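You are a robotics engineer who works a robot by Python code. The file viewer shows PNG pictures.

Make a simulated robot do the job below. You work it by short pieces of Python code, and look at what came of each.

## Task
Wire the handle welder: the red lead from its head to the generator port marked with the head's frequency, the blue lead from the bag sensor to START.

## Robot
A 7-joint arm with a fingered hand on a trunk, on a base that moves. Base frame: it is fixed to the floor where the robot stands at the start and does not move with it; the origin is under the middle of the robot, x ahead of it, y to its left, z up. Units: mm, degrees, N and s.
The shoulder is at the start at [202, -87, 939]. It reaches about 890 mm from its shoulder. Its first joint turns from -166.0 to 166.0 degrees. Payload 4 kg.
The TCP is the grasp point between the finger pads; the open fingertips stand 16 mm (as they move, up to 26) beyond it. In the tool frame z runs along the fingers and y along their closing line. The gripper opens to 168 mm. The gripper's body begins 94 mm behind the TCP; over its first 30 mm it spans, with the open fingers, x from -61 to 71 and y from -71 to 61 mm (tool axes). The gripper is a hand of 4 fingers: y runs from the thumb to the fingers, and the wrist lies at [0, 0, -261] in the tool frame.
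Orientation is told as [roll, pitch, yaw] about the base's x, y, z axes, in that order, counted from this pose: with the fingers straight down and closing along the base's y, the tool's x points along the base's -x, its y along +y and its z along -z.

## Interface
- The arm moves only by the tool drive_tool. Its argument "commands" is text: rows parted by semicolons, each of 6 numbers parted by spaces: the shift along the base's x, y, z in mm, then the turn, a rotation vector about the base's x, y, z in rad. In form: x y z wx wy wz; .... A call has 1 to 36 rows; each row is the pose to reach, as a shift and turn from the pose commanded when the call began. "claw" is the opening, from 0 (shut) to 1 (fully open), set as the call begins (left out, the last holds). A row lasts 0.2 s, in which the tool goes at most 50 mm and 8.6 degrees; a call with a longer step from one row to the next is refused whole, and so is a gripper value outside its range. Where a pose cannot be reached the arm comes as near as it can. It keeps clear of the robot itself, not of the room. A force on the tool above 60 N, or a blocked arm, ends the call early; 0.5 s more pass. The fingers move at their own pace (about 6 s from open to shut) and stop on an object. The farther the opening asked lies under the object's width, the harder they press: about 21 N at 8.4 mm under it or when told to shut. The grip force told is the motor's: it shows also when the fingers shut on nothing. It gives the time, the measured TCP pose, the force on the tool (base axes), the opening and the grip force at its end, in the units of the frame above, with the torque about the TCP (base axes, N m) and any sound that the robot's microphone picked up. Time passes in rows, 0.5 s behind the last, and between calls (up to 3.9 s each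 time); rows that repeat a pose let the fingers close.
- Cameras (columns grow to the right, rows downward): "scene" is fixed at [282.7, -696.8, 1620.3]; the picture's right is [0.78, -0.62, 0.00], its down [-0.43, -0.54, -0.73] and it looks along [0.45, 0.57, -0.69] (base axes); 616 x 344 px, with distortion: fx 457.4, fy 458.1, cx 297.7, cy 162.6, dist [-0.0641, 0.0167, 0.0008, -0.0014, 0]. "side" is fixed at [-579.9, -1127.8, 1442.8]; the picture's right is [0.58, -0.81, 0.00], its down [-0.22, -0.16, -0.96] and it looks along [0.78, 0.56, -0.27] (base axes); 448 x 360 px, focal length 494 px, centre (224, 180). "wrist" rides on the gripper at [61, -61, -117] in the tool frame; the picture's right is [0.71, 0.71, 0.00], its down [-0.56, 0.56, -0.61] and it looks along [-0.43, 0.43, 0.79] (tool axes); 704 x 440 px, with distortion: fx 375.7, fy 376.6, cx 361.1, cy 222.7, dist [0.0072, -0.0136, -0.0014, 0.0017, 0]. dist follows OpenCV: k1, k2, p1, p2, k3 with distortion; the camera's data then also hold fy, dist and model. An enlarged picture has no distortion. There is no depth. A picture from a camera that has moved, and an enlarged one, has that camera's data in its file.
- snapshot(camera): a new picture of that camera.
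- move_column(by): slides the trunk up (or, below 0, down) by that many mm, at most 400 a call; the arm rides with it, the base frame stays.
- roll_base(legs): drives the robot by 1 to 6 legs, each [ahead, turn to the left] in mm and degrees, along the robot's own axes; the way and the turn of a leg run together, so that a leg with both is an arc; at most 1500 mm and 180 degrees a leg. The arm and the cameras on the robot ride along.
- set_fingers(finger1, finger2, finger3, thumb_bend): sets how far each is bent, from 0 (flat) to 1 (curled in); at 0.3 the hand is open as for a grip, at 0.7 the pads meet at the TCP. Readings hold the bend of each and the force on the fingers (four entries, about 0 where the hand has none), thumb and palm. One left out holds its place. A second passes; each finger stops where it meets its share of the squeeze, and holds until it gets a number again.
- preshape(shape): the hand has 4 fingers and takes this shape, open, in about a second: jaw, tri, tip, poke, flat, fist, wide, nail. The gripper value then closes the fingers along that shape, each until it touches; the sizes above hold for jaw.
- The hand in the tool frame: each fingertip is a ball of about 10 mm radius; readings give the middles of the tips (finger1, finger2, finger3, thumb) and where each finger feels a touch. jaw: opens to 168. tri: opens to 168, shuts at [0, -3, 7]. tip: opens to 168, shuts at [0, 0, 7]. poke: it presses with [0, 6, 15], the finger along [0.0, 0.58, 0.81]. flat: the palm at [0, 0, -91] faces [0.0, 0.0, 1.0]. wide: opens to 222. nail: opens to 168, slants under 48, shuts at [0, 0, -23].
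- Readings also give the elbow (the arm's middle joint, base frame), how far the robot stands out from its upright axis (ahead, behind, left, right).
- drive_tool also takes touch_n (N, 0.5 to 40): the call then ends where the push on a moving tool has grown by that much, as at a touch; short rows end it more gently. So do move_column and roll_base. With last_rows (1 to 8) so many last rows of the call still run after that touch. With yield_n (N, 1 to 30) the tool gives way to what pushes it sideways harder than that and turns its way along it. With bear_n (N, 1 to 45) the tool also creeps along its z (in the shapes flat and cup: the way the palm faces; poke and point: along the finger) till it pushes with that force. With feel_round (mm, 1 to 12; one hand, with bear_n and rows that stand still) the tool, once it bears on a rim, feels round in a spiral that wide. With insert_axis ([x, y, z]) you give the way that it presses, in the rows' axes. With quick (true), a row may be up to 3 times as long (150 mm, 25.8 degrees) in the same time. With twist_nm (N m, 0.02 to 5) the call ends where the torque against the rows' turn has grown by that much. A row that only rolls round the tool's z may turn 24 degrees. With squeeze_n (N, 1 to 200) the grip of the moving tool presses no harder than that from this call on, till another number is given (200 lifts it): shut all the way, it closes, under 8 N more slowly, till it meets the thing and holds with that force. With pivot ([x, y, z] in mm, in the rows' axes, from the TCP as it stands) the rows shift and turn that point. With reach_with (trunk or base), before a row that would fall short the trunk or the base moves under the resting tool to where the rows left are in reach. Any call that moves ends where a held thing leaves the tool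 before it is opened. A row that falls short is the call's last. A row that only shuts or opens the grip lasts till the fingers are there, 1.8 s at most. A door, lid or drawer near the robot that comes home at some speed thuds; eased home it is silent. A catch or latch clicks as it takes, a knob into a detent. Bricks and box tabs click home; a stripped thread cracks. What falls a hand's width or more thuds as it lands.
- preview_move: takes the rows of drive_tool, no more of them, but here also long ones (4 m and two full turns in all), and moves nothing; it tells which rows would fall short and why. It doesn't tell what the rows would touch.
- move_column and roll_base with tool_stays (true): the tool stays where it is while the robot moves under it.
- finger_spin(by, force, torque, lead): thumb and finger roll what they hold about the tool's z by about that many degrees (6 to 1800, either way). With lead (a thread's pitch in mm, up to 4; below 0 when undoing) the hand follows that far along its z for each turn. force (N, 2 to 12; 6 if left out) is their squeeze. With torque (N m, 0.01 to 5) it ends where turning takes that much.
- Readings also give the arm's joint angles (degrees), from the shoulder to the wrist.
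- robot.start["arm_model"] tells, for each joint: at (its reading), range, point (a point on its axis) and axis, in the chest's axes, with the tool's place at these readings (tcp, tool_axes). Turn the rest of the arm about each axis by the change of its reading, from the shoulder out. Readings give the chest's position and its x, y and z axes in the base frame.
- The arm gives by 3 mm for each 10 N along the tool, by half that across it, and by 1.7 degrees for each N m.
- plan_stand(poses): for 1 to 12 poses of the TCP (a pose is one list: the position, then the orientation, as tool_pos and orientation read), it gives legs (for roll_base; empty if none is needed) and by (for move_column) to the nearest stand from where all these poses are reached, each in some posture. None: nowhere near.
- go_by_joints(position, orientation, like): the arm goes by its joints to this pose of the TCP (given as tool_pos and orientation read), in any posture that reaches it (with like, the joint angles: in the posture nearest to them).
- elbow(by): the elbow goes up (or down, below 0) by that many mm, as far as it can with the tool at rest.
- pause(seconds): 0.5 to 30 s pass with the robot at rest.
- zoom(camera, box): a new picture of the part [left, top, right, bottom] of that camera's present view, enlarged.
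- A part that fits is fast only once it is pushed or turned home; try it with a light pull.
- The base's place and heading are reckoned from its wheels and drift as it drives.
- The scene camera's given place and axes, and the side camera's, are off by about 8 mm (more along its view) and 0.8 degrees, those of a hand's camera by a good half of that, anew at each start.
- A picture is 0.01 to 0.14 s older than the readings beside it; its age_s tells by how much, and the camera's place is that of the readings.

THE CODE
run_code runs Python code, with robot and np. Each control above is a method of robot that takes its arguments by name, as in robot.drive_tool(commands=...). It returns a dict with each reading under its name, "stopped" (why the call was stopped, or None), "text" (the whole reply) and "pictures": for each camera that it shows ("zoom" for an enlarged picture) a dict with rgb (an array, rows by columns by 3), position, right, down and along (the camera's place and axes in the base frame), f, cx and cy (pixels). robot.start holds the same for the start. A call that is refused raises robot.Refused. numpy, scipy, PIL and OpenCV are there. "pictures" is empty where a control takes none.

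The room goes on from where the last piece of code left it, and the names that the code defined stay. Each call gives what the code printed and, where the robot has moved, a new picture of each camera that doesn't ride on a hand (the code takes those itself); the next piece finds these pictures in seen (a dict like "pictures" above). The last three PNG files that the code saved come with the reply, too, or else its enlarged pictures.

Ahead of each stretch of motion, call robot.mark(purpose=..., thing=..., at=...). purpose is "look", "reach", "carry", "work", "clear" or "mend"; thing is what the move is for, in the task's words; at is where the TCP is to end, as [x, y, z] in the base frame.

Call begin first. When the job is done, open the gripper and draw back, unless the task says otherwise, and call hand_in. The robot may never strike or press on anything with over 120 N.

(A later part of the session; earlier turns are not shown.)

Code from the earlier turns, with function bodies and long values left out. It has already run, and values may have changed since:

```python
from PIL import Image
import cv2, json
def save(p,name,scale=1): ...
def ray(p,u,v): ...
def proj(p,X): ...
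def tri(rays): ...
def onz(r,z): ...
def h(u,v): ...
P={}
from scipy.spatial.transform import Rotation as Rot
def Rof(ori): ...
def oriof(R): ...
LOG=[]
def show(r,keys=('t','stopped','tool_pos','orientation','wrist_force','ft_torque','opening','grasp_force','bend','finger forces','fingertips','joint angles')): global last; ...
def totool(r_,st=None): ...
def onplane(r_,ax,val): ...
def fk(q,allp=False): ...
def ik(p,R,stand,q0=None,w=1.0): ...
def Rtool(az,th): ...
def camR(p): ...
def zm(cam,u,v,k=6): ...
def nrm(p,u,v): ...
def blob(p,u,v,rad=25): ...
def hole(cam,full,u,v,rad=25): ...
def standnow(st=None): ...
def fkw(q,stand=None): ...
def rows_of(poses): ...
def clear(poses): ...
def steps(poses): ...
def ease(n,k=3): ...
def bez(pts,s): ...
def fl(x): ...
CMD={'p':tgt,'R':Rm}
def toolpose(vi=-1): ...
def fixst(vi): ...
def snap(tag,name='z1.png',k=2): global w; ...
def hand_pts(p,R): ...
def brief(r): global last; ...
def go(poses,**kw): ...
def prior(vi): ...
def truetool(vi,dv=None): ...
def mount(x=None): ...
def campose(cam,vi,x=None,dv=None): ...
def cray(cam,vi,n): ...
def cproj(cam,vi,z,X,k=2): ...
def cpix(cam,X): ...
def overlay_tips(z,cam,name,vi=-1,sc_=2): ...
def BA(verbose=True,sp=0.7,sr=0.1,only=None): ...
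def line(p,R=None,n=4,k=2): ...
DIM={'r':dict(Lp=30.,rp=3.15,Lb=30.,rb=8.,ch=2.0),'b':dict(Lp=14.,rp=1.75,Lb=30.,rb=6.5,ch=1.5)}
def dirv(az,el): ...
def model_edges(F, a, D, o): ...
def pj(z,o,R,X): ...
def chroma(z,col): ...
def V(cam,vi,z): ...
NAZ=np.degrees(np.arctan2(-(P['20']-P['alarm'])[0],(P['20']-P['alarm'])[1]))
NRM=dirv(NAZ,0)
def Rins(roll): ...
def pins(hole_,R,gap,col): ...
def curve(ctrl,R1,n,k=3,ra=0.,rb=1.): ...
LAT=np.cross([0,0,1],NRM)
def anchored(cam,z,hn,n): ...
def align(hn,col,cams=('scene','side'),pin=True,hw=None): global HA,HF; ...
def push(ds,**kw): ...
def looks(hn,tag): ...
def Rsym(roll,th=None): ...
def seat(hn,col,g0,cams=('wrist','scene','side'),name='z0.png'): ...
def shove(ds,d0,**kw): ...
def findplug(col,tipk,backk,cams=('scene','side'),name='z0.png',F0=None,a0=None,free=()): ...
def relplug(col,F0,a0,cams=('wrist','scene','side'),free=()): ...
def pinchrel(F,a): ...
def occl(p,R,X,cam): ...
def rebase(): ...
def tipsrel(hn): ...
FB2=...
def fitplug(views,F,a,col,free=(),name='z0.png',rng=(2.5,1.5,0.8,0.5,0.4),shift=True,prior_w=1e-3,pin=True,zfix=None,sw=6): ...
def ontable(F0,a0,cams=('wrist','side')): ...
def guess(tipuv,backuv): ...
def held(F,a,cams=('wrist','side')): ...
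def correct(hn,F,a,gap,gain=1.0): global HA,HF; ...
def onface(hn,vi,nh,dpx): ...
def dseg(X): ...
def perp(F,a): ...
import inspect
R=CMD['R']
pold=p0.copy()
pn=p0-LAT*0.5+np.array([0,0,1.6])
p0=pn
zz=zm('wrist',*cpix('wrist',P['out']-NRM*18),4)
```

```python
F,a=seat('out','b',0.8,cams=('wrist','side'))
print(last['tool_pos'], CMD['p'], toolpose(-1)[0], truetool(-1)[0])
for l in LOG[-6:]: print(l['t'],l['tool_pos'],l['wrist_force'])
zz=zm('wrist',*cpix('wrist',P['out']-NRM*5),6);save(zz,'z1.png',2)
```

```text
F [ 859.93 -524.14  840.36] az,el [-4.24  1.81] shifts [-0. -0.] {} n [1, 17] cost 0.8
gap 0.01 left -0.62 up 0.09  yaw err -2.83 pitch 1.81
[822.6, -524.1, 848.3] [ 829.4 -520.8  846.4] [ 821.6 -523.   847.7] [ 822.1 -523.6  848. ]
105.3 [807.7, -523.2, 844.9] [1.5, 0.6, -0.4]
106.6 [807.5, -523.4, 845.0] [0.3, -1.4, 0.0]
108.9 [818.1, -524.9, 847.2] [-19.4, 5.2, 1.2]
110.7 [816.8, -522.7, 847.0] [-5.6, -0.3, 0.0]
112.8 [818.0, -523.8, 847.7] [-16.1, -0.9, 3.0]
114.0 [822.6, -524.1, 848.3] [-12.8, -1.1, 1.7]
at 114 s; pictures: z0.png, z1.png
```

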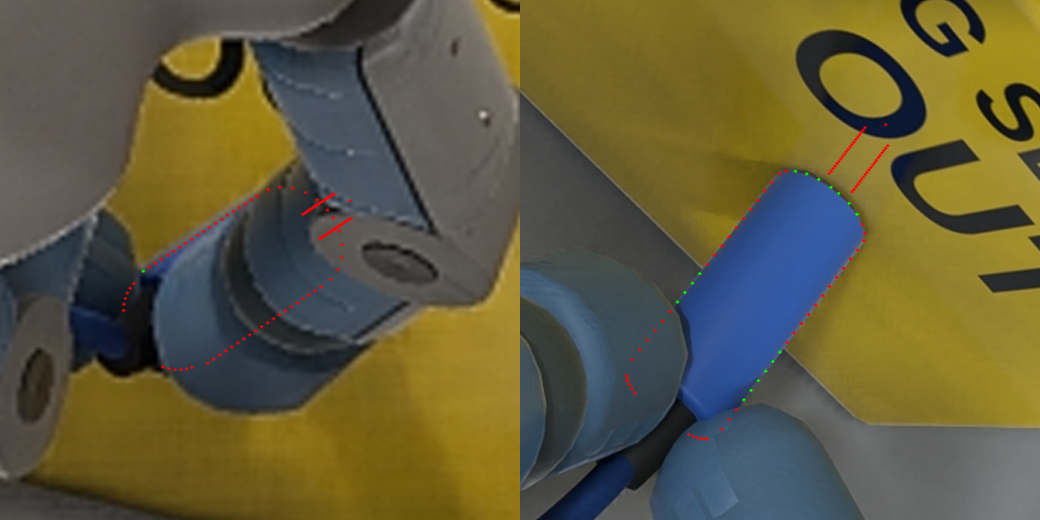

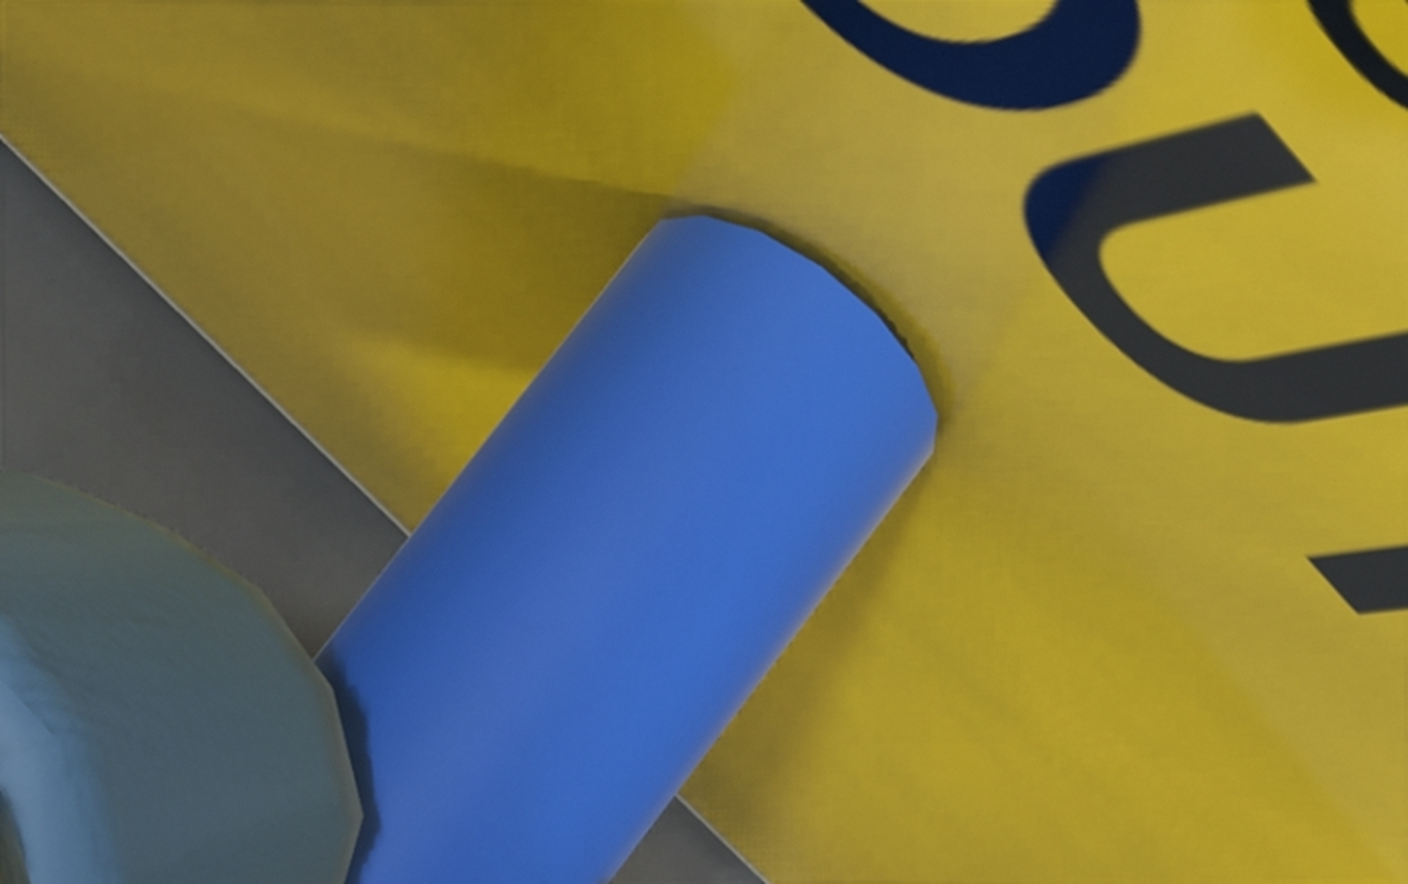

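```python
for l in LOG:
    if 60<l['t']<104: print(l['t'],l['tool_pos'],l['orientation'],l['wrist_force'],np.array(l['finger_forces'])[[1,4]],l['fingertips'][1],l['fingertips'][3],l.get('touch'))
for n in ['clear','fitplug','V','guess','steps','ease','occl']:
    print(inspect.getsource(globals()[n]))
print(FB2)
save(zm('side',*cpix('side',FB2),6),'z2.png',2)
```

```text
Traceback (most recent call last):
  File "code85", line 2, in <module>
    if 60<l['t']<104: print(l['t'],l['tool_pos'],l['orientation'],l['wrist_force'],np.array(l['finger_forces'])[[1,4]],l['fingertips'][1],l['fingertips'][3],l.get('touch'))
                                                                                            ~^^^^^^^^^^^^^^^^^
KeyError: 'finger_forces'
at 114 s; pictures: none, as the robot has not moved
```

```python
print(list(last.keys()))
def ff(l):
    return [x for x in l['text'].split('\n') if x.startswith('finger forces')][0][15:]
for l in LOG:
    if 60<l['t']<104: print(l['t'],l['tool_pos'],l['orientation'],l['wrist_force'],ff(l),l['fingertips'][1],l['fingertips'][3],l.get('touch'))
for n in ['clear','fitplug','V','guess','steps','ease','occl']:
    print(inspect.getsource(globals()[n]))
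print(FB2)
save(zm('side',*cpix('side',FB2),6),'z2.png',2)
```

```text
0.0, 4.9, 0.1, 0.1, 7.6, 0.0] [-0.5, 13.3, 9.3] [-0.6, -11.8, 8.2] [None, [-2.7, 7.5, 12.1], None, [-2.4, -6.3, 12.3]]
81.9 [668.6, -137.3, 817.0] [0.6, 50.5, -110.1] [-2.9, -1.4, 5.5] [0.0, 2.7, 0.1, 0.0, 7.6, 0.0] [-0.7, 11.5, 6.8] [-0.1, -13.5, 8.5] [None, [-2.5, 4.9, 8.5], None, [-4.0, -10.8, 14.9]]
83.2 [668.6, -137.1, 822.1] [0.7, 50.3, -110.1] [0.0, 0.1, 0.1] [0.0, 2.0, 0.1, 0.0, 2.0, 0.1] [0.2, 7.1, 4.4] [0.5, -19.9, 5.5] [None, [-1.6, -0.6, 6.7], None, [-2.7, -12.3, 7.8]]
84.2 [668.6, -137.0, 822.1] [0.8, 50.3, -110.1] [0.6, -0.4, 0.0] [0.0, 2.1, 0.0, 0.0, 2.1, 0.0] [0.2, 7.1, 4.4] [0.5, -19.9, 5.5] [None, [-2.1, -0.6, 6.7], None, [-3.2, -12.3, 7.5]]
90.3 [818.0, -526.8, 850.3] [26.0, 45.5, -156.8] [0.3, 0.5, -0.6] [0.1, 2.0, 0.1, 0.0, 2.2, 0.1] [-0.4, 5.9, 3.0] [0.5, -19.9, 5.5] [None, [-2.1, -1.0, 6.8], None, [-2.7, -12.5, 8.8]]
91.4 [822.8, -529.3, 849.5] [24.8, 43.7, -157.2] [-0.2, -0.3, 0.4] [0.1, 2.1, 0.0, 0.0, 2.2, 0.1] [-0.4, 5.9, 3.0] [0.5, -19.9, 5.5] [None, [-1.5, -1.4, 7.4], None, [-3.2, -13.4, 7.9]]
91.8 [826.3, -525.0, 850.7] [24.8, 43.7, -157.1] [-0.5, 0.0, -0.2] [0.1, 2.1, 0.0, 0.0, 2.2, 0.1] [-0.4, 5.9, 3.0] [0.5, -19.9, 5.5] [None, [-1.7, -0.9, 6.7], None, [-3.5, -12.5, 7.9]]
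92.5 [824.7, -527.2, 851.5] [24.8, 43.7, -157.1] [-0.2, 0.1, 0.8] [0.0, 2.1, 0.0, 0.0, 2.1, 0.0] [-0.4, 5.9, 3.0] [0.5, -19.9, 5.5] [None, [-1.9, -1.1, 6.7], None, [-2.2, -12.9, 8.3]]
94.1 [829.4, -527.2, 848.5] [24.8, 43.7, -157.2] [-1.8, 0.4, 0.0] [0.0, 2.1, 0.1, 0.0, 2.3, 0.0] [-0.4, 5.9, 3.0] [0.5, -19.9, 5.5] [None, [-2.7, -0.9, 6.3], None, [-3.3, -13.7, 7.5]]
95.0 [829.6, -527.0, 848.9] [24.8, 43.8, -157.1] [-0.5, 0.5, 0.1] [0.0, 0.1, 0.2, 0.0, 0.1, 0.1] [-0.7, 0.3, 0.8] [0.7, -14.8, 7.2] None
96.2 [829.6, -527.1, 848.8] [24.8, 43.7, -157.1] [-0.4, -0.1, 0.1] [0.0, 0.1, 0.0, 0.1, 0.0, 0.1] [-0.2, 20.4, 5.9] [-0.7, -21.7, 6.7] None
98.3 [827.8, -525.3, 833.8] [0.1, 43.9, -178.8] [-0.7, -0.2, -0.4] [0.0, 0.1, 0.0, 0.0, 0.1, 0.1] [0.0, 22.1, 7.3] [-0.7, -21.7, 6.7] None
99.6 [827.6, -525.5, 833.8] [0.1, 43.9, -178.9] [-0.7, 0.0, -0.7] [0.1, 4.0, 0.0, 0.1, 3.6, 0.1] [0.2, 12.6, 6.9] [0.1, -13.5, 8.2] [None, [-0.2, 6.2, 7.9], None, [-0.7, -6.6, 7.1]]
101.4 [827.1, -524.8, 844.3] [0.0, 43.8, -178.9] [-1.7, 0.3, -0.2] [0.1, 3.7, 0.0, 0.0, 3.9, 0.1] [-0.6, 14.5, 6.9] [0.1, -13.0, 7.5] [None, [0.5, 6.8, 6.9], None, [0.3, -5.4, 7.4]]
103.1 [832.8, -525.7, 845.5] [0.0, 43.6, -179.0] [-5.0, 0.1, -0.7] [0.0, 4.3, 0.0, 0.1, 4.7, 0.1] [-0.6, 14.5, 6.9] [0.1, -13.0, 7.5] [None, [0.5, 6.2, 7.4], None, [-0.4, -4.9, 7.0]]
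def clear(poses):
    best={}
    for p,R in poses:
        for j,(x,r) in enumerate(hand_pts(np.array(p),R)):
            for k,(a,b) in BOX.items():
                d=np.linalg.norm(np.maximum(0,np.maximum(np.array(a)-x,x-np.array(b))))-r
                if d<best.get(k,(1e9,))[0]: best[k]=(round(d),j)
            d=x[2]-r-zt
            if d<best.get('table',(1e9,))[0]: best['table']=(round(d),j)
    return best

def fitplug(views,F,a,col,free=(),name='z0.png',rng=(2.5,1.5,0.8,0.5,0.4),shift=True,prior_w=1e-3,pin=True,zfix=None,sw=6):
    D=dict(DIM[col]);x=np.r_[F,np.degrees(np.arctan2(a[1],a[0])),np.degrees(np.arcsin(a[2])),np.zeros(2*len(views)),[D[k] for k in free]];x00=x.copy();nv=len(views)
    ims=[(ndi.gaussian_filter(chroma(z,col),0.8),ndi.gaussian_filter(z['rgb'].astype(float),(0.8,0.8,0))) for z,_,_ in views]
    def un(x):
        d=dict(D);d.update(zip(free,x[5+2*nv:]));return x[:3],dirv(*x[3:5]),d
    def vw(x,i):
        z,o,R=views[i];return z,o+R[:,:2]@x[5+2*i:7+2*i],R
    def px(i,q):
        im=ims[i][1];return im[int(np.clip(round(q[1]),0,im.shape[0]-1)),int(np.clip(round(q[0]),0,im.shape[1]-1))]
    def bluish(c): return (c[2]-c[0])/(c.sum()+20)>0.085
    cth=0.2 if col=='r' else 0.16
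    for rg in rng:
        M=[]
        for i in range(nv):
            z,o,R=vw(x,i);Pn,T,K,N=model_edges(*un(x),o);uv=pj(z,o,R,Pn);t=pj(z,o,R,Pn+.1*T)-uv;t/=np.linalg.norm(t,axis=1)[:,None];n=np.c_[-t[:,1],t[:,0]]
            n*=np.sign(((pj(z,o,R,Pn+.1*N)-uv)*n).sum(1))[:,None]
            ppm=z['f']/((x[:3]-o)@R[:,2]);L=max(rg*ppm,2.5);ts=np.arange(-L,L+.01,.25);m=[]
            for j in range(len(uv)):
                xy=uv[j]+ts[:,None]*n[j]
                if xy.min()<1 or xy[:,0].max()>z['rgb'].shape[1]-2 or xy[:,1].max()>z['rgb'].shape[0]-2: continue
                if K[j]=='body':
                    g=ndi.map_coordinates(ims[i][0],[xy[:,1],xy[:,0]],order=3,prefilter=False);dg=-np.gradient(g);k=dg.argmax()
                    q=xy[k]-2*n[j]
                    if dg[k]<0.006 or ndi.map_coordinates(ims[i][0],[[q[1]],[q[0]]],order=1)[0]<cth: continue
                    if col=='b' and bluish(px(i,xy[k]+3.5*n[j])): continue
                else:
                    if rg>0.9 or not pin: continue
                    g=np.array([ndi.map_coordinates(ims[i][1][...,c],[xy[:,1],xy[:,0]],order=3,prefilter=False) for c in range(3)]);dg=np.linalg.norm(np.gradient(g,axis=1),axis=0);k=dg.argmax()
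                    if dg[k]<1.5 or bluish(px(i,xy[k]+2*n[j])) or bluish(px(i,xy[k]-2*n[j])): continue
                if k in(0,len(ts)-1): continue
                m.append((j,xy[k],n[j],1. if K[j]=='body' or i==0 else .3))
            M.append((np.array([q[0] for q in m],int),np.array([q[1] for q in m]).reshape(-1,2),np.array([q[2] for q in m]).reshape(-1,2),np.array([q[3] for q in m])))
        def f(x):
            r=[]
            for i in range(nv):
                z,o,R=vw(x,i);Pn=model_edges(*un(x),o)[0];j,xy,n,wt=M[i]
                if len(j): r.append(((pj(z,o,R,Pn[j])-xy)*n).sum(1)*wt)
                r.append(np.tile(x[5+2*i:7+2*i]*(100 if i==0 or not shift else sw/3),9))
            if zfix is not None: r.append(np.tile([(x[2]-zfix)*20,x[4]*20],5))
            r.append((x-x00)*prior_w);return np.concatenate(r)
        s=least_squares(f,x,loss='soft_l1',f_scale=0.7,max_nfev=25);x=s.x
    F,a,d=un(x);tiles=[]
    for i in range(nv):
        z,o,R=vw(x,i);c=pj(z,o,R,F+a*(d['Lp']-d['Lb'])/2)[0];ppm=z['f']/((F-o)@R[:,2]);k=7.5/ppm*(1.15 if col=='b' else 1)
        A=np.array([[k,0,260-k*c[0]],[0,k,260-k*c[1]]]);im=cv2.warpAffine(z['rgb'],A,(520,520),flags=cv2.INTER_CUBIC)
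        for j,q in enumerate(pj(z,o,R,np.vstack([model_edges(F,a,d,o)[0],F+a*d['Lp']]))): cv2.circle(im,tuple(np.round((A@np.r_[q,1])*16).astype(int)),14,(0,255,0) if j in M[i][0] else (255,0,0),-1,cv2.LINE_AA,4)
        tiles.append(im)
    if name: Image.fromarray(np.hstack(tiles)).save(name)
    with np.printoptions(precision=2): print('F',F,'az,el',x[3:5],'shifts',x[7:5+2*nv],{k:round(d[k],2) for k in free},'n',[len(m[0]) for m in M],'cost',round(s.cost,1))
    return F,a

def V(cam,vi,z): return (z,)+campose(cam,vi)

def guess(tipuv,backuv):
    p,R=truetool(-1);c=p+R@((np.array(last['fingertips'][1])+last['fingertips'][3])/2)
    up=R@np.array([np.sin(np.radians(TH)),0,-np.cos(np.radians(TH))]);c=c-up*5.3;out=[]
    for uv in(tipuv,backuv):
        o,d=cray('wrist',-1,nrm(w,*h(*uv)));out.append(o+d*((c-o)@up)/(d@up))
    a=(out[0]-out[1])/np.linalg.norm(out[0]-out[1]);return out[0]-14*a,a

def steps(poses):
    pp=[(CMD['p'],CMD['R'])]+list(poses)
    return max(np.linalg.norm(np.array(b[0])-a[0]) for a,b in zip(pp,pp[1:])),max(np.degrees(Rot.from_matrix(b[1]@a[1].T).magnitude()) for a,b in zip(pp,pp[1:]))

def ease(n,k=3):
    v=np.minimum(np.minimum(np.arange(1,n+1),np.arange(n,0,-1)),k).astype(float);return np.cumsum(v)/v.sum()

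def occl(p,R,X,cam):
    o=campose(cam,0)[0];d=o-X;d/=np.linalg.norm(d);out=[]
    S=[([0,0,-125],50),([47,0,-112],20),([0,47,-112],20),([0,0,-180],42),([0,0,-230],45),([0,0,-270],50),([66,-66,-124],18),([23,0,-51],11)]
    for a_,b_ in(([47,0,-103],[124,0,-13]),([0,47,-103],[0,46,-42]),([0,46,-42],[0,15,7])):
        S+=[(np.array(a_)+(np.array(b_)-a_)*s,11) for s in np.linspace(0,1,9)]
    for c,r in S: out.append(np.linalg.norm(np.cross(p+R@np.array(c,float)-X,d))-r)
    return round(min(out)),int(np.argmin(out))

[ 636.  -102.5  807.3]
at 114 s; pictures: z2.png
```

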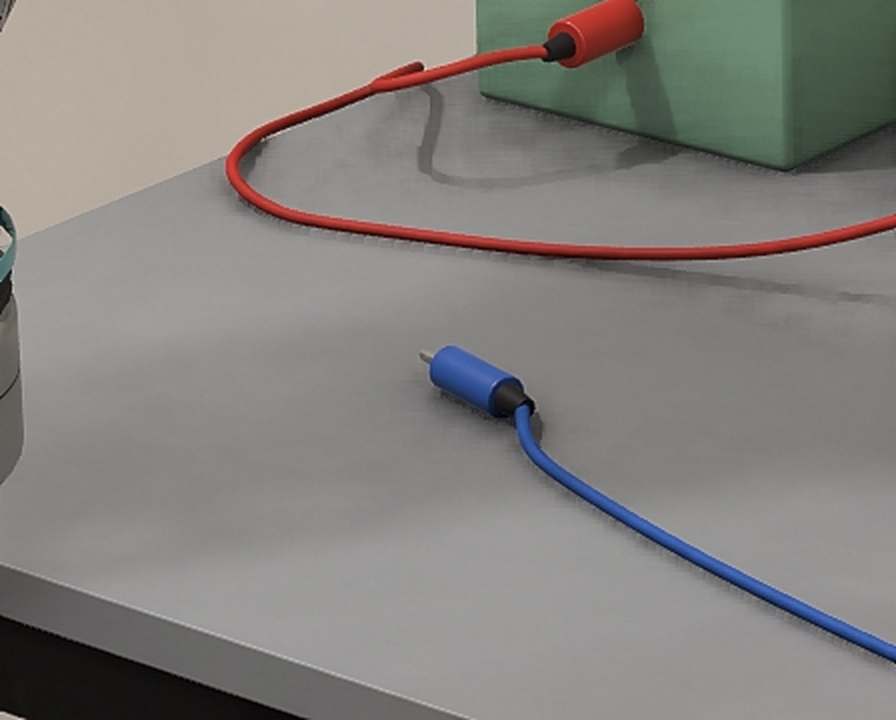

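```python
for l in LOG:
    if 62<l['t']<83.5: print(l['t'],l['tool_pos'],l['orientation'],l['wrist_force'],ff(l),l['fingertips'][1],l['fingertips'][3],l.get('touch'))
aB2=dirv(73,0)
FB2n,aB2=ontable(np.array([636,-102.5,806.8]),aB2,cams=('side',))
```

```text
62.6 [789.1, -230.5, 844.8] [-0.2, 42.6, 178.2] [-17.0, 0.2, 0.9] [0.0, 8.4, 0.0, 0.1, 9.1, 0.0] [-0.1, 12.8, 5.9] [-0.2, -12.2, 6.1] [None, [3.5, 7.3, 9.7], None, [4.1, -7.2, 9.4]]
68.0 [665.8, -136.7, 843.5] [-0.2, 42.2, -107.0] [-0.1, -0.5, 0.8] [0.1, 0.1, 0.0, 0.0, 0.0, 0.0] [0.1, 19.9, 6.9] [-1.1, -20.2, 6.5] None
69.6 [665.9, -135.4, 817.3] [-0.2, 42.2, -107.0] [0.0, -0.4, 0.0] [0.0, 0.1, 0.0, 0.0, 0.0, 0.1] [0.1, 19.9, 6.9] [-1.1, -20.2, 6.5] None
70.9 [666.0, -135.8, 817.7] [-0.1, 42.2, -107.0] [0.5, 0.1, 1.1] [0.0, 4.4, 0.0, 0.0, 3.8, 0.0] [-0.1, 12.8, 6.6] [0.5, -12.5, 5.5] [None, [-3.0, 7.2, 10.7], None, [-2.2, -6.1, 8.1]]
72.3 [664.8, -136.4, 836.5] [-0.2, 42.2, -107.0] [0.1, 0.0, 0.8] [0.0, 0.0, 0.0, 0.1, 0.0, 0.0] [-0.2, 11.1, 7.5] [0.7, -13.6, 6.8] None
74.9 [668.3, -137.5, 816.1] [-0.1, 50.1, -110.7] [-1.0, 0.3, 0.2] [0.0, 0.0, 0.0, 0.1, 0.1, 0.1] [0.3, 19.7, 6.1] [0.7, -19.1, 6.8] None
76.5 [668.2, -137.7, 815.6] [-0.1, 50.1, -110.7] [0.7, 0.2, 0.5] [0.1, 0.4, 0.0, 0.0, 0.0, 0.1] [0.3, 19.7, 6.1] [0.7, -19.6, 6.2] None
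76.9 [667.3, -137.5, 815.4] [0.0, 50.1, -110.6] [0.8, 0.0, 4.3] [0.0, 1.3, 0.0, 0.1, 2.0, 0.0] [0.3, 19.7, 6.1] [0.7, -19.6, 6.2] [None, [-5.8, 20.6, 17.4], None, [-6.6, -21.5, 16.9]]
77.8 [667.1, -136.7, 816.3] [-0.3, 50.2, -110.6] [-1.0, 1.4, 5.2] [0.0, 0.1, 0.1, 0.0, 5.2, 0.0] [-0.3, 14.8, 6.0] [-0.3, -14.4, 7.9] [None, None, None, [-6.3, -15.5, 18.3]]
79.1 [668.3, -138.1, 816.9] [0.2, 50.3, -110.5] [2.1, 0.3, 3.3] [0.0, 8.3, 0.0, 0.0, 5.4, 0.0] [0.4, 9.3, 7.0] [0.3, -15.3, 6.6] [None, [-2.4, 3.4, 10.5], None, [-1.4, -9.2, 8.7]]
80.5 [666.9, -138.2, 817.6] [0.0, 50.1, -110.5] [-3.4, -0.5, 7.1] [0.0, 4.9, 0.1, 0.1, 7.6, 0.0] [-0.5, 13.3, 9.3] [-0.6, -11.8, 8.2] [None, [-2.7, 7.5, 12.1], None, [-2.4, -6.3, 12.3]]
81.9 [668.6, -137.3, 817.0] [0.6, 50.5, -110.1] [-2.9, -1.4, 5.5] [0.0, 2.7, 0.1, 0.0, 7.6, 0.0] [-0.7, 11.5, 6.8] [-0.1, -13.5, 8.5] [None, [-2.5, 4.9, 8.5], None, [-4.0, -10.8, 14.9]]
83.2 [668.6, -137.1, 822.1] [0.7, 50.3, -110.1] [0.0, 0.1, 0.1] [0.0, 2.0, 0.1, 0.0, 2.0, 0.1] [0.2, 7.1, 4.4] [0.5, -19.9, 5.5] [None, [-1.6, -0.6, 6.7], None, [-2.7, -12.3, 7.8]]
F [ 636.16 -101.93  806.8 ] az,el [72.9  0. ] shifts [] {} n [63] cost 3.3
at 114 s; pictures: z0.png
```

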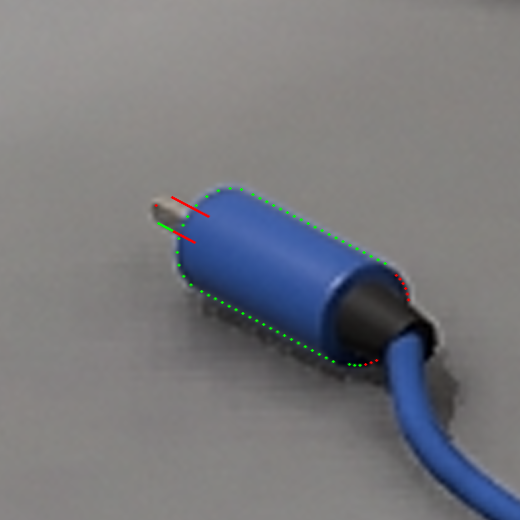

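```python
for l in LOG:
    if l['t']<62: print(l['t'],l['tool_pos'],l['wrist_force'],ff(l),l['fingertips'][1],l['fingertips'][3],str(l.get('touch')).replace('None, ',''))
print(DIM)
```

```text
1.4 [397.2, 137.5, 1056.8] [0.1, 0.3, 0.5] [0.1, 0.1, 0.0, 0.0, 0.0, 0.0] [-0.6, 92.8, 6.7] [-0.2, -13.1, 3.3] None
2.7 [397.2, 137.5, 1056.8] [0.2, 0.1, 0.6] [0.1, 0.0, 0.0, 0.0, 0.0, 0.0] [-0.6, 92.8, 6.7] [0.3, 27.7, -30.3] None
7.7 [541.1, -161.8, 1056.6] [-0.1, -0.4, 0.0] [0.0, 0.1, 0.0, 0.1, 0.1, 0.1] [-0.4, 40.9, 6.6] [1.0, -41.4, 6.3] None
12.7 [639.7, -301.1, 959.8] [0.6, 0.7, -0.2] [0.1, 0.1, 0.0, 0.1, 0.0, 0.1] [-0.4, 40.9, 6.6] [1.0, -41.4, 6.3] None
16.5 [743.0, -254.8, 846.2] [-0.3, 0.2, 0.5] [0.0, 0.1, 0.1, 0.0, 0.0, 0.0] [0.3, 21.9, 7.0] [0.5, -22.0, 7.2] None
18.6 [746.9, -255.4, 817.6] [0.1, -0.8, 0.9] [0.1, 0.5, 0.1, 0.1, 0.6, 0.0] [0.3, 21.9, 7.0] [0.5, -22.0, 7.2] [[-5.8, 26.0, 14.3], [-6.9, -23.0, 18.5]]
20.0 [746.8, -254.1, 820.3] [-0.6, 1.7, 6.9] [0.1, 10.6, 0.0, 0.0, 3.6, 0.0] [-0.9, 18.0, 11.5] [-0.1, -11.4, 7.0] [[-4.2, 17.0, 17.6], [-0.7, -4.6, 9.7]]
21.6 [746.3, -255.9, 836.3] [1.0, -0.4, 0.4] [0.0, 1.4, 0.0, 0.0, 1.3, 0.0] [-0.2, 16.2, 10.8] [0.1, -15.3, 5.9] [[-2.3, 8.2, 11.0], [-0.7, -7.0, 9.7]]
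22.5 [746.2, -255.8, 836.1] [0.1, 0.0, -0.4] [0.0, 6.0, 0.0, 0.1, 5.7, 0.0] [-0.3, 18.4, 11.7] [-0.1, -9.9, 5.4] [[-1.0, 10.6, 10.9], [-0.9, -4.2, 9.1]]
26.6 [773.1, -11.1, 853.0] [0.1, 0.3, 0.0] [0.0, 6.0, 0.0, 0.0, 5.7, 0.0] [-0.3, 18.4, 11.7] [-0.1, -9.9, 5.4] [[-2.1, 11.0, 11.2], [-0.7, -3.9, 8.8]]
29.1 [795.0, -11.2, 852.2] [3.3, 0.3, 0.0] [0.0, 5.9, 0.0, 0.0, 6.0, 0.0] [-0.3, 18.4, 11.7] [-0.1, -9.9, 5.4] [[-1.4, 10.7, 12.3], [-0.7, -3.8, 9.3]]
31.1 [809.9, -12.5, 854.3] [-8.3, 0.4, 5.9] [0.0, 6.3, 0.1, 0.0, 8.6, 0.0] [-0.2, 16.5, 11.0] [-0.1, -6.1, 4.3] [[-3.0, 9.8, 11.9], [-2.3, -3.9, 11.9]]
31.6 [809.6, -12.7, 854.4] [-2.9, -1.0, 4.5] [0.0, 5.4, 0.1, 0.0, 7.6, 0.1] [-0.4, 16.8, 11.7] [0.0, -7.2, 4.7] [[-3.5, 9.9, 11.5], [-1.6, -4.3, 11.5]]
32.8 [808.5, -11.6, 854.0] [0.4, 0.3, -0.7] [0.0, 0.1, 0.1, 0.0, 0.0, 0.0] [0.1, 29.4, 9.9] [0.4, -24.2, 7.2] None
34.4 [771.4, -15.6, 844.2] [0.7, 0.3, 0.2] [0.0, 0.0, 0.1, 0.0, 0.1, 0.0] [-0.2, 23.6, 6.2] [0.4, -24.2, 7.2] None
35.4 [770.5, -15.0, 845.5] [-0.1, 0.4, -0.5] [0.0, 0.0, 0.0, 0.1, 0.0, 0.1] [0.1, 12.1, 6.9] [0.3, -12.3, 7.2] None
38.3 [789.0, -14.9, 843.6] [-11.4, 0.7, 1.6] [0.0, 4.6, 0.0, 0.0, 6.6, 0.0] [0.6, 11.2, 6.5] [-0.3, -11.4, 7.2] [[3.5, 5.7, 9.2], [4.5, -8.4, 11.8]]
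40.1 [795.4, -14.7, 842.4] [-16.9, 0.2, 1.2] [0.1, 9.5, 0.0, 0.0, 7.4, 0.0] [0.5, 10.7, 5.5] [-0.3, -12.8, 5.8] [[4.5, 7.4, 8.8], [3.4, -8.0, 8.7]]
46.3 [709.1, -254.6, 843.6] [-0.2, 0.5, -0.5] [0.0, 0.0, 0.0, 0.1, 0.1, 0.1] [0.3, 22.2, 7.6] [0.0, -21.7, 7.2] None
48.0 [706.9, -255.0, 817.1] [-0.2, 0.1, -0.7] [0.0, 0.0, 0.1, 0.0, 0.0, 0.0] [0.3, 22.2, 7.6] [0.0, -21.7, 7.2] None
49.2 [707.0, -254.7, 817.6] [0.5, 0.3, -0.4] [0.0, 4.4, 0.0, 0.1, 4.3, 0.0] [0.2, 15.6, 7.7] [0.0, -14.1, 7.2] [[-2.5, 7.9, 9.2], [-1.5, -6.7, 9.4]]
53.0 [766.9, -228.5, 851.6] [0.4, -0.5, -0.5] [0.0, 3.7, 0.0, 0.0, 3.6, 0.0] [0.2, 16.5, 7.5] [0.3, -13.4, 6.5] [[-2.2, 8.8, 9.0], [-2.5, -6.7, 7.4]]
55.9 [786.4, -228.7, 850.0] [2.1, 1.4, 2.0] [0.0, 3.2, 0.1, 0.0, 3.5, 0.0] [0.2, 16.5, 7.5] [0.0, -12.3, 4.5] [[-1.9, 9.0, 9.9], [-2.1, -4.8, 7.1]]
56.9 [786.0, -230.0, 849.7] [-0.4, -0.5, -0.2] [0.0, 0.1, 0.0, 0.1, 0.0, 0.0] [-1.0, 22.1, 7.5] [0.2, -21.7, 6.6] None
57.9 [762.8, -230.8, 842.6] [0.1, 0.0, -0.2] [0.0, 0.0, 0.0, 0.0, 0.1, 0.0] [-1.0, 22.1, 7.5] [0.2, -21.7, 6.6] None
59.2 [762.6, -230.9, 842.8] [-1.3, 0.1, -0.2] [0.0, 1.5, 0.0, 0.0, 0.1, 0.0] [0.0, 12.2, 6.8] [0.8, -13.1, 7.0] [[0.9, 4.0, 7.7], None]
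{'r': {'Lp': 30.0, 'rp': 3.08, 'Lb': 29.6, 'rb': 7.78, 'ch': 2.0}, 'b': {'Lp': 14.0, 'rp': 1.7, 'Lb': 29.7, 'rb': 6.3, 'ch': 1.5}}
at 114 s; pictures: none, as the robot has not moved
```

```python
FB2=FB2n.copy()
azB=np.degrees(np.arctan2(aB2[1],aB2[0]))
RB=Rtool(azB,50)
cB=FB2-aB2*19.5;cB[2]=811
pB=cB-RB@np.array([0,0,7.]);print(pB)
sv=dict(CMD)
CMD['p']=p0+NRM*11
hov=pB+np.array([0,0,28])
path=curve([CMD['p']+np.array([-10,0,70]),np.array([720,-420,940]),hov+np.array([0,-20,90]),hov],RB,20,3,0.12,0.9)
print(steps(path),clear(path))
CMD.update(sv)
print(robot.preview_move(commands=rows_of(path+[(pB,RB)]))['text'])
for rl in(-30,-20,-10,0,10,20,30):
    Rr=Rot.from_rotvec(NRM*np.radians(rl)).as_matrix()@Rtool(NAZ,48);pp=P['start']-NRM*(19.5+14+4)+Rot.from_rotvec(NRM*np.radians(rl)).as_matrix()@np.array([0,0,4.])-Rr@np.array([0,0,7.])
    print(rl,[occl(pp,Rr,P['start']-NRM*d,c) for c in('scene','side') for d in(0,15)],clear([(pp,Rr)]))
```

```text
[ 628.9 -125.7  815.5]
(np.float64(36.771336784233924), np.float64(5.136432868210752)) {'gen': (50, 5), 'headbase': (169, 6), 'block': (189, 0), 'horn': (206, 0), 'sens': (24, 4), 'btn': (31, 0), 'paper': (24, 8), 'table': (29, 5)}
every row is in reach
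fingertips at the last pose, as now bent (base frame): [[649.0, -57.0, 919.0], [640.0, -122.0, 811.0], [621.0, -148.0, 869.0], [618.0, -115.0, 811.0]]
-30 [(14, 34), (2, 34), (0, 34), (-8, 34)] {'gen': (15, 0), 'headbase': (115, 3), 'block': (190, 3), 'horn': (178, 3), 'sens': (155, 4), 'btn': (219, 4), 'paper': (174, 4), 'table': (21, 5)}
-20 [(15, 34), (3, 34), (-2, 33), (-10, 34)] {'gen': (23, 0), 'headbase': (134, 3), 'block': (191, 3), 'horn': (191, 3), 'sens': (153, 4), 'btn': (218, 4), 'paper': (166, 6), 'table': (25, 5)}
-10 [(16, 34), (5, 34), (-4, 31), (-10, 33)] {'gen': (24, 5), 'headbase': (157, 3), 'block': (199, 3), 'horn': (207, 3), 'sens': (151, 4), 'btn': (217, 4), 'paper': (155, 6), 'table': (30, 5)}
0 [(18, 34), (7, 34), (-10, 28), (-7, 32)] {'gen': (24, 5), 'headbase': (174, 7), 'block': (213, 3), 'horn': (226, 3), 'sens': (146, 6), 'btn': (204, 0), 'paper': (145, 6), 'table': (34, 5)}
10 [(20, 34), (9, 34), (-9, 23), (-3, 32)] {'gen': (24, 5), 'headbase': (181, 7), 'block': (232, 3), 'horn': (244, 7), 'sens': (142, 6), 'btn': (187, 0), 'paper': (136, 6), 'table': (30, 4)}
20 [(3, 9), (-4, 1), (-11, 2), (-7, 2)] {'gen': (23, 0), 'headbase': (189, 7), 'block': (254, 3), 'horn': (252, 7), 'sens': (129, 0), 'btn': (169, 0), 'paper': (130, 6), 'table': (25, 4)}
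30 [(-4, 9), (-10, 1), (-12, 2), (-11, 0)] {'gen': (15, 0), 'headbase': (198, 7), 'block': (278, 3), 'horn': (259, 5), 'sens': (110, 0), 'btn': (152, 0), 'paper': (124, 10), 'table': (21, 4)}
at 114 s; pictures: scene, side
```

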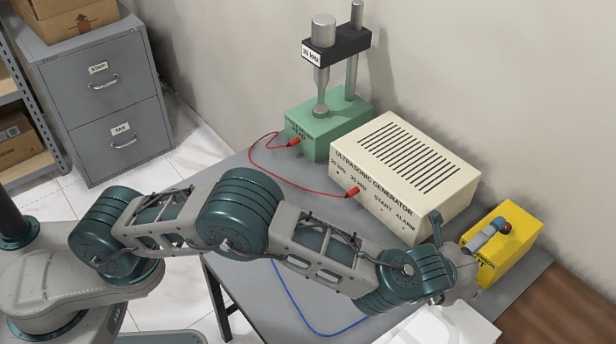

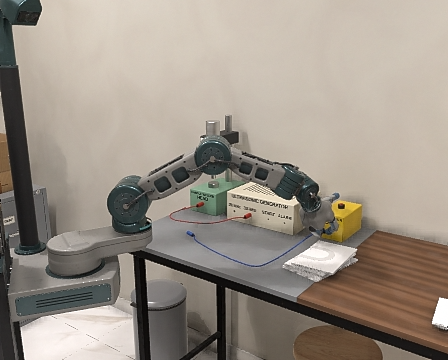

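```python
R=CMD['R']
pe=p0+NRM*11-LAT*2.0+np.array([0,0,0.5])
robot.mark(purpose='clear',thing='blue lead plug in bag sensor OUT',at=fl(pe))
r=go(line(pe,R,3))
r=robot.set_fingers(finger2=0.66,thumb_bend=0.66);brief(r)
robot.mark(purpose='reach',thing='blue lead, free plug',at=fl(pB))
path=curve([CMD['p']+np.array([-10,0,70]),np.array([720,-420,940]),hov+np.array([0,-20,90]),hov],RB,20,3,0.12,0.9)
r=go(path)
snap('overB2')
F2,a2=ontable(FB2,aB2)
```

```text
t: 115.1
tool_pos: [820.6, -521.6, 847.8]
orientation: [0.0, 43.7, -178.9]
wrist_force: [0.2, -1.6, 0.5]
ft_torque: [-0.02, 0.03, -0.04]
opening: 109.5
grasp_force: 2.8
bend: [0.05, 0.68, 1.0, 0.69]
finger forces: [0.0, 4.5, 0.1, 0.0, 1.5, 0.0]
fingertips: [[123.7, 0.4, -12.7], [-0.1, 14.1, 7.0], [23.4, -0.2, -51.5], [-0.6, -7.1, 3.5]]
touch: [-, [1.9, 8.6, 12.4], -, [-2.2, 0.3, 6.7]]
joint angles: [-9.5, 30.5, 53.2, 68.2, -40.0, 24.9, 60.9]
joints allow a turn about the tool's z of: [110.0, -260.0]
t: 116.1
tool_pos: [819.3, -522.5, 847.7]
orientation: [0.0, 43.6, -178.9]
wrist_force: [0.0, 0.1, 0.5]
mean force: [-0.27, -0.21, 0.2]
ft_torque: [0.01, -0.05, 0.02]
opening: 111.4
grasp_force: 0.1
bend: [0.05, 0.66, 1.0, 0.66]
finger forces: [0.0, 0.0, 0.0, 0.0, 0.0, 0.0]
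fingertips: [[123.7, 0.4, -12.7], [0.1, 18.2, 6.4], [23.4, -0.2, -51.5], [0.7, -17.6, 6.4]]
joint angles: [-9.5, 30.5, 53.3, 68.2, -40.0, 25.0, 60.9]
t: 120.5
tool_pos: [627.8, -124.6, 844.5]
orientation: [-0.2, 49.5, -107.3]
wrist_force: [-0.4, -0.3, 0.2]
ft_torque: [0.0, -0.01, 0.03]
opening: 111.5
grasp_force: 0.0
bend: [0.05, 0.66, 1.0, 0.66]
finger forces: [0.0, 0.0, 0.1, 0.0, 0.0, 0.0]
fingertips: [[123.7, 0.4, -12.7], [0.1, 18.2, 6.4], [23.4, -0.2, -51.5], [0.1, -18.5, 7.4]]
joint angles: [-28.7, 49.7, 29.9, 125.2, -56.8, 45.2, -4.3]
joints allow a turn about the tool's z of: [170.0, -170.0]
view 51 tool [ 627.3 -124.   844. ] minus cmd [-1.6  1.7  0.5] [-0.38, 0.13, -0.16]
F [ 635.58 -102.94  806.8 ] az,el [72.77 -0.  ] shifts [0.07 0.25] {} n [40, 44] cost 7.0
at 121 s; pictures: scene, side, z1.png, z0.png
```

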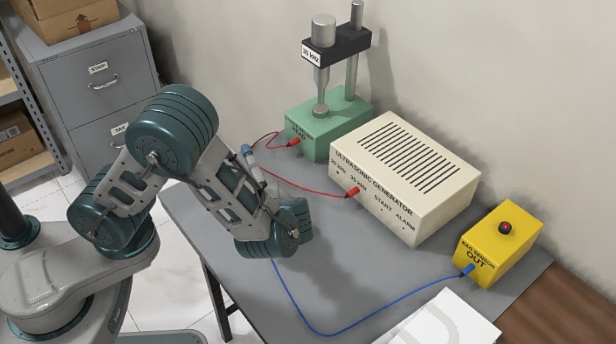

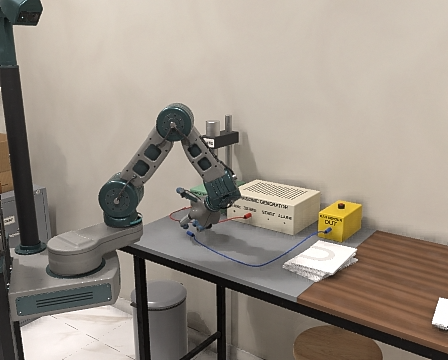

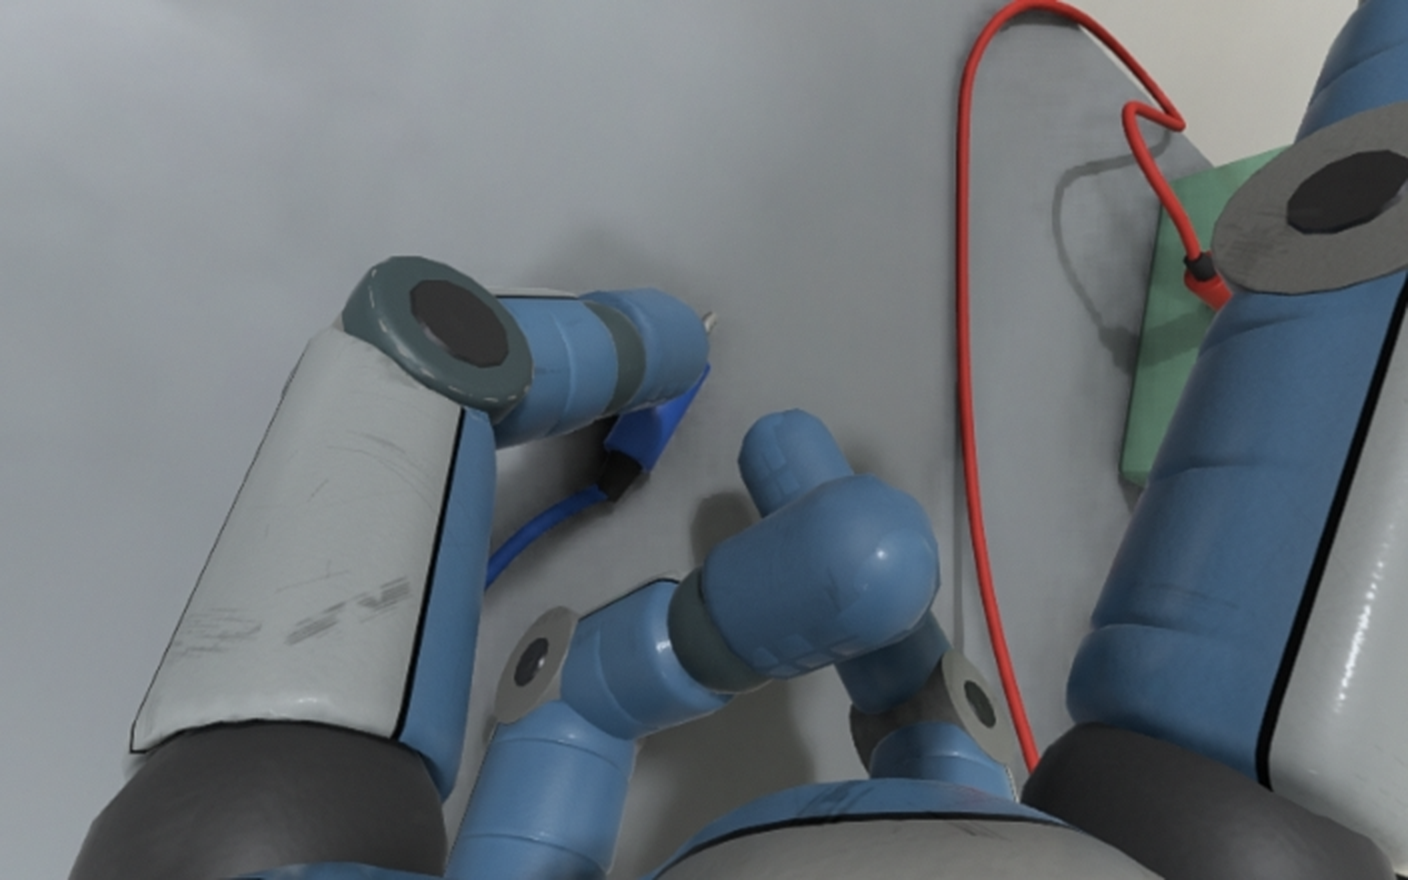

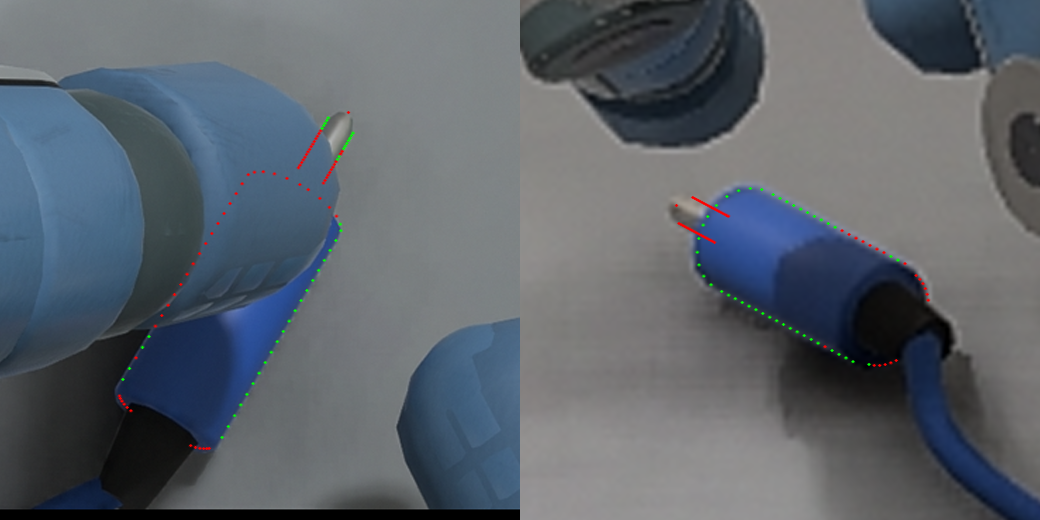

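```python
d=pinchrel(F2,a2)
for x,r_ in hand_pts(pB,RB): print(x,r_)
z=zm('side',*cpix('side',np.array([615,-170,835.])),6);im=cv2.resize(z['rgb'],None,fx=2.5,fy=2.5,interpolation=cv2.INTER_CUBIC)
o,Rc=campose('side',-1)
for xx in range(580,661,20):
    for yy in range(-260,-99,20):
        q=pj(z,o,Rc,np.array([xx,yy,802.4]))[0];cv2.circle(im,tuple(np.round((q+.5)*2.5-.5).astype(int)),2,(255,255,0) if xx!=600 and yy!=-200 else (255,0,0),-1)
Image.fromarray(im).save('z0.png')
ch=chroma(z,'b');vv,uu=np.nonzero(ch>0.25)
pts=[]
for u,v in zip(uu,vv):
    dd=Rc@np.array([(u-z['cx'])/z['f'],(v-z['cy'])/z['f'],1]);pts.append(o+dd*(802.4-o[2])/dd[2])
pts=np.array(pts)
for yy in range(-150,-300,-15):
    m=(abs(pts[:,1]-yy)<3)&(pts[:,0]<640)
    if m.any(): print(yy,np.median(pts[m,0]))
```

```text
pinch rel front: along -17.7 left 1.0 up 32.8 [ 628.  -124.7  844. ] [ 628.9 -125.7  843.5]
[649.4 -59.  918.8] 11
[ 632.  -115.3  918.7] 12
[ 614.5 -172.2  917.7] 14
[ 550.3 -156.5  945.8] 22
[ 654.3 -127.9  811. ] 10
[ 606.5 -113.2  811. ] 10
[ 671.7 -173.3  843.1] 12
[ 566.6 -141.   843.1] 12
[ 612.7 -178.3  814.7] 11
[ 596.8 -230.   845.7] 14
[ 650.6 -214.9  881.7] 14
[ 560.7 -187.3  881.7] 14
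[ 583.8 -272.1  944.1] 50
[ 570.1 -316.8  983.3] 65
[640.8 -86.8 918.4] 11
-225 577.023440664461
-255 569.1034294844985
-270 565.4075332550038
-285 561.1232298256781
at 121 s; pictures: z0.png
```

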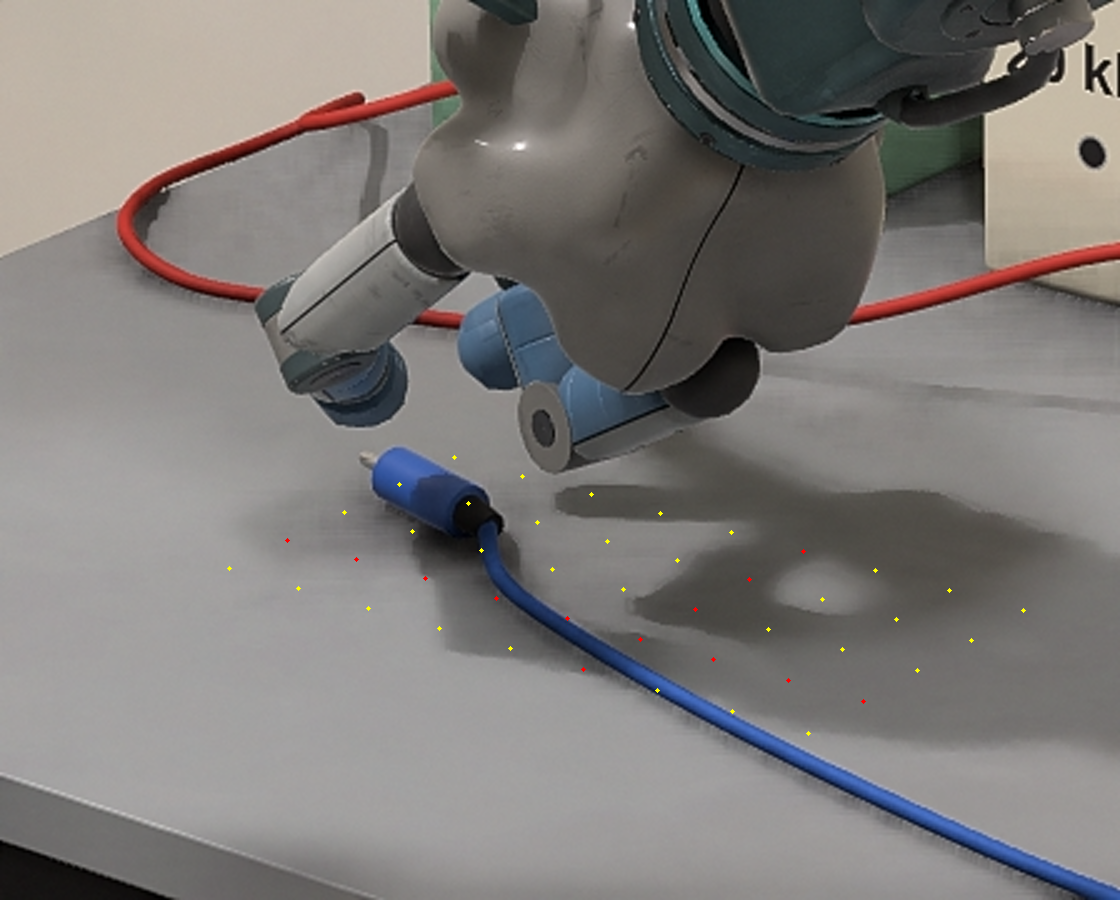

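```python
l2=np.cross([0,0,1],a2)
pg=CMD['p']-l2*1.0-a2*0.5;pg[2]=815.6
robot.mark(purpose='reach',thing='blue lead, free plug',at=fl(pg))
ps=CMD['p'].copy()
r=go([(ps+(pg-ps)*s,RB) for s in(0.15,0.42,0.68,0.85,0.94,0.985,1.0)])
snap('atB2')
F2,a2=ontable(F2,a2);d=pinchrel(F2,a2)
```

```text
t: 122.4
tool_pos: [629.3, -126.6, 816.4]
orientation: [-0.1, 49.5, -107.3]
wrist_force: [-0.1, -0.2, 0.5]
ft_torque: [0.03, -0.05, 0.02]
opening: 111.5
grasp_force: 0.0
bend: [0.05, 0.66, 1.0, 0.66]
finger forces: [0.0, 0.1, 0.0, 0.0, 0.1, 0.0]
fingertips: [[123.7, 0.4, -12.7], [0.1, 18.2, 6.4], [23.4, -0.2, -51.5], [0.1, -18.5, 7.4]]
joint angles: [-28.7, 49.3, 34.8, 124.6, -53.4, 42.5, -8.8]
joints allow a turn about the tool's z of: [180.0, -160.0]
view 52 tool [ 629.7 -126.2  816. ] minus cmd [0.1 0.3 0.4] [-0.53, 0.21, -0.18]
F [ 636.36 -103.19  806.8 ] az,el [72.84  0.  ] shifts [ 0.11 -0.25] {} n [52, 45] cost 7.9
pinch rel front: along -18.9 left -0.2 up 4.8 [ 629.6 -126.4  816. ] [ 629.7 -126.5  815.6]
at 122 s; pictures: scene, side, z1.png, z0.png
```

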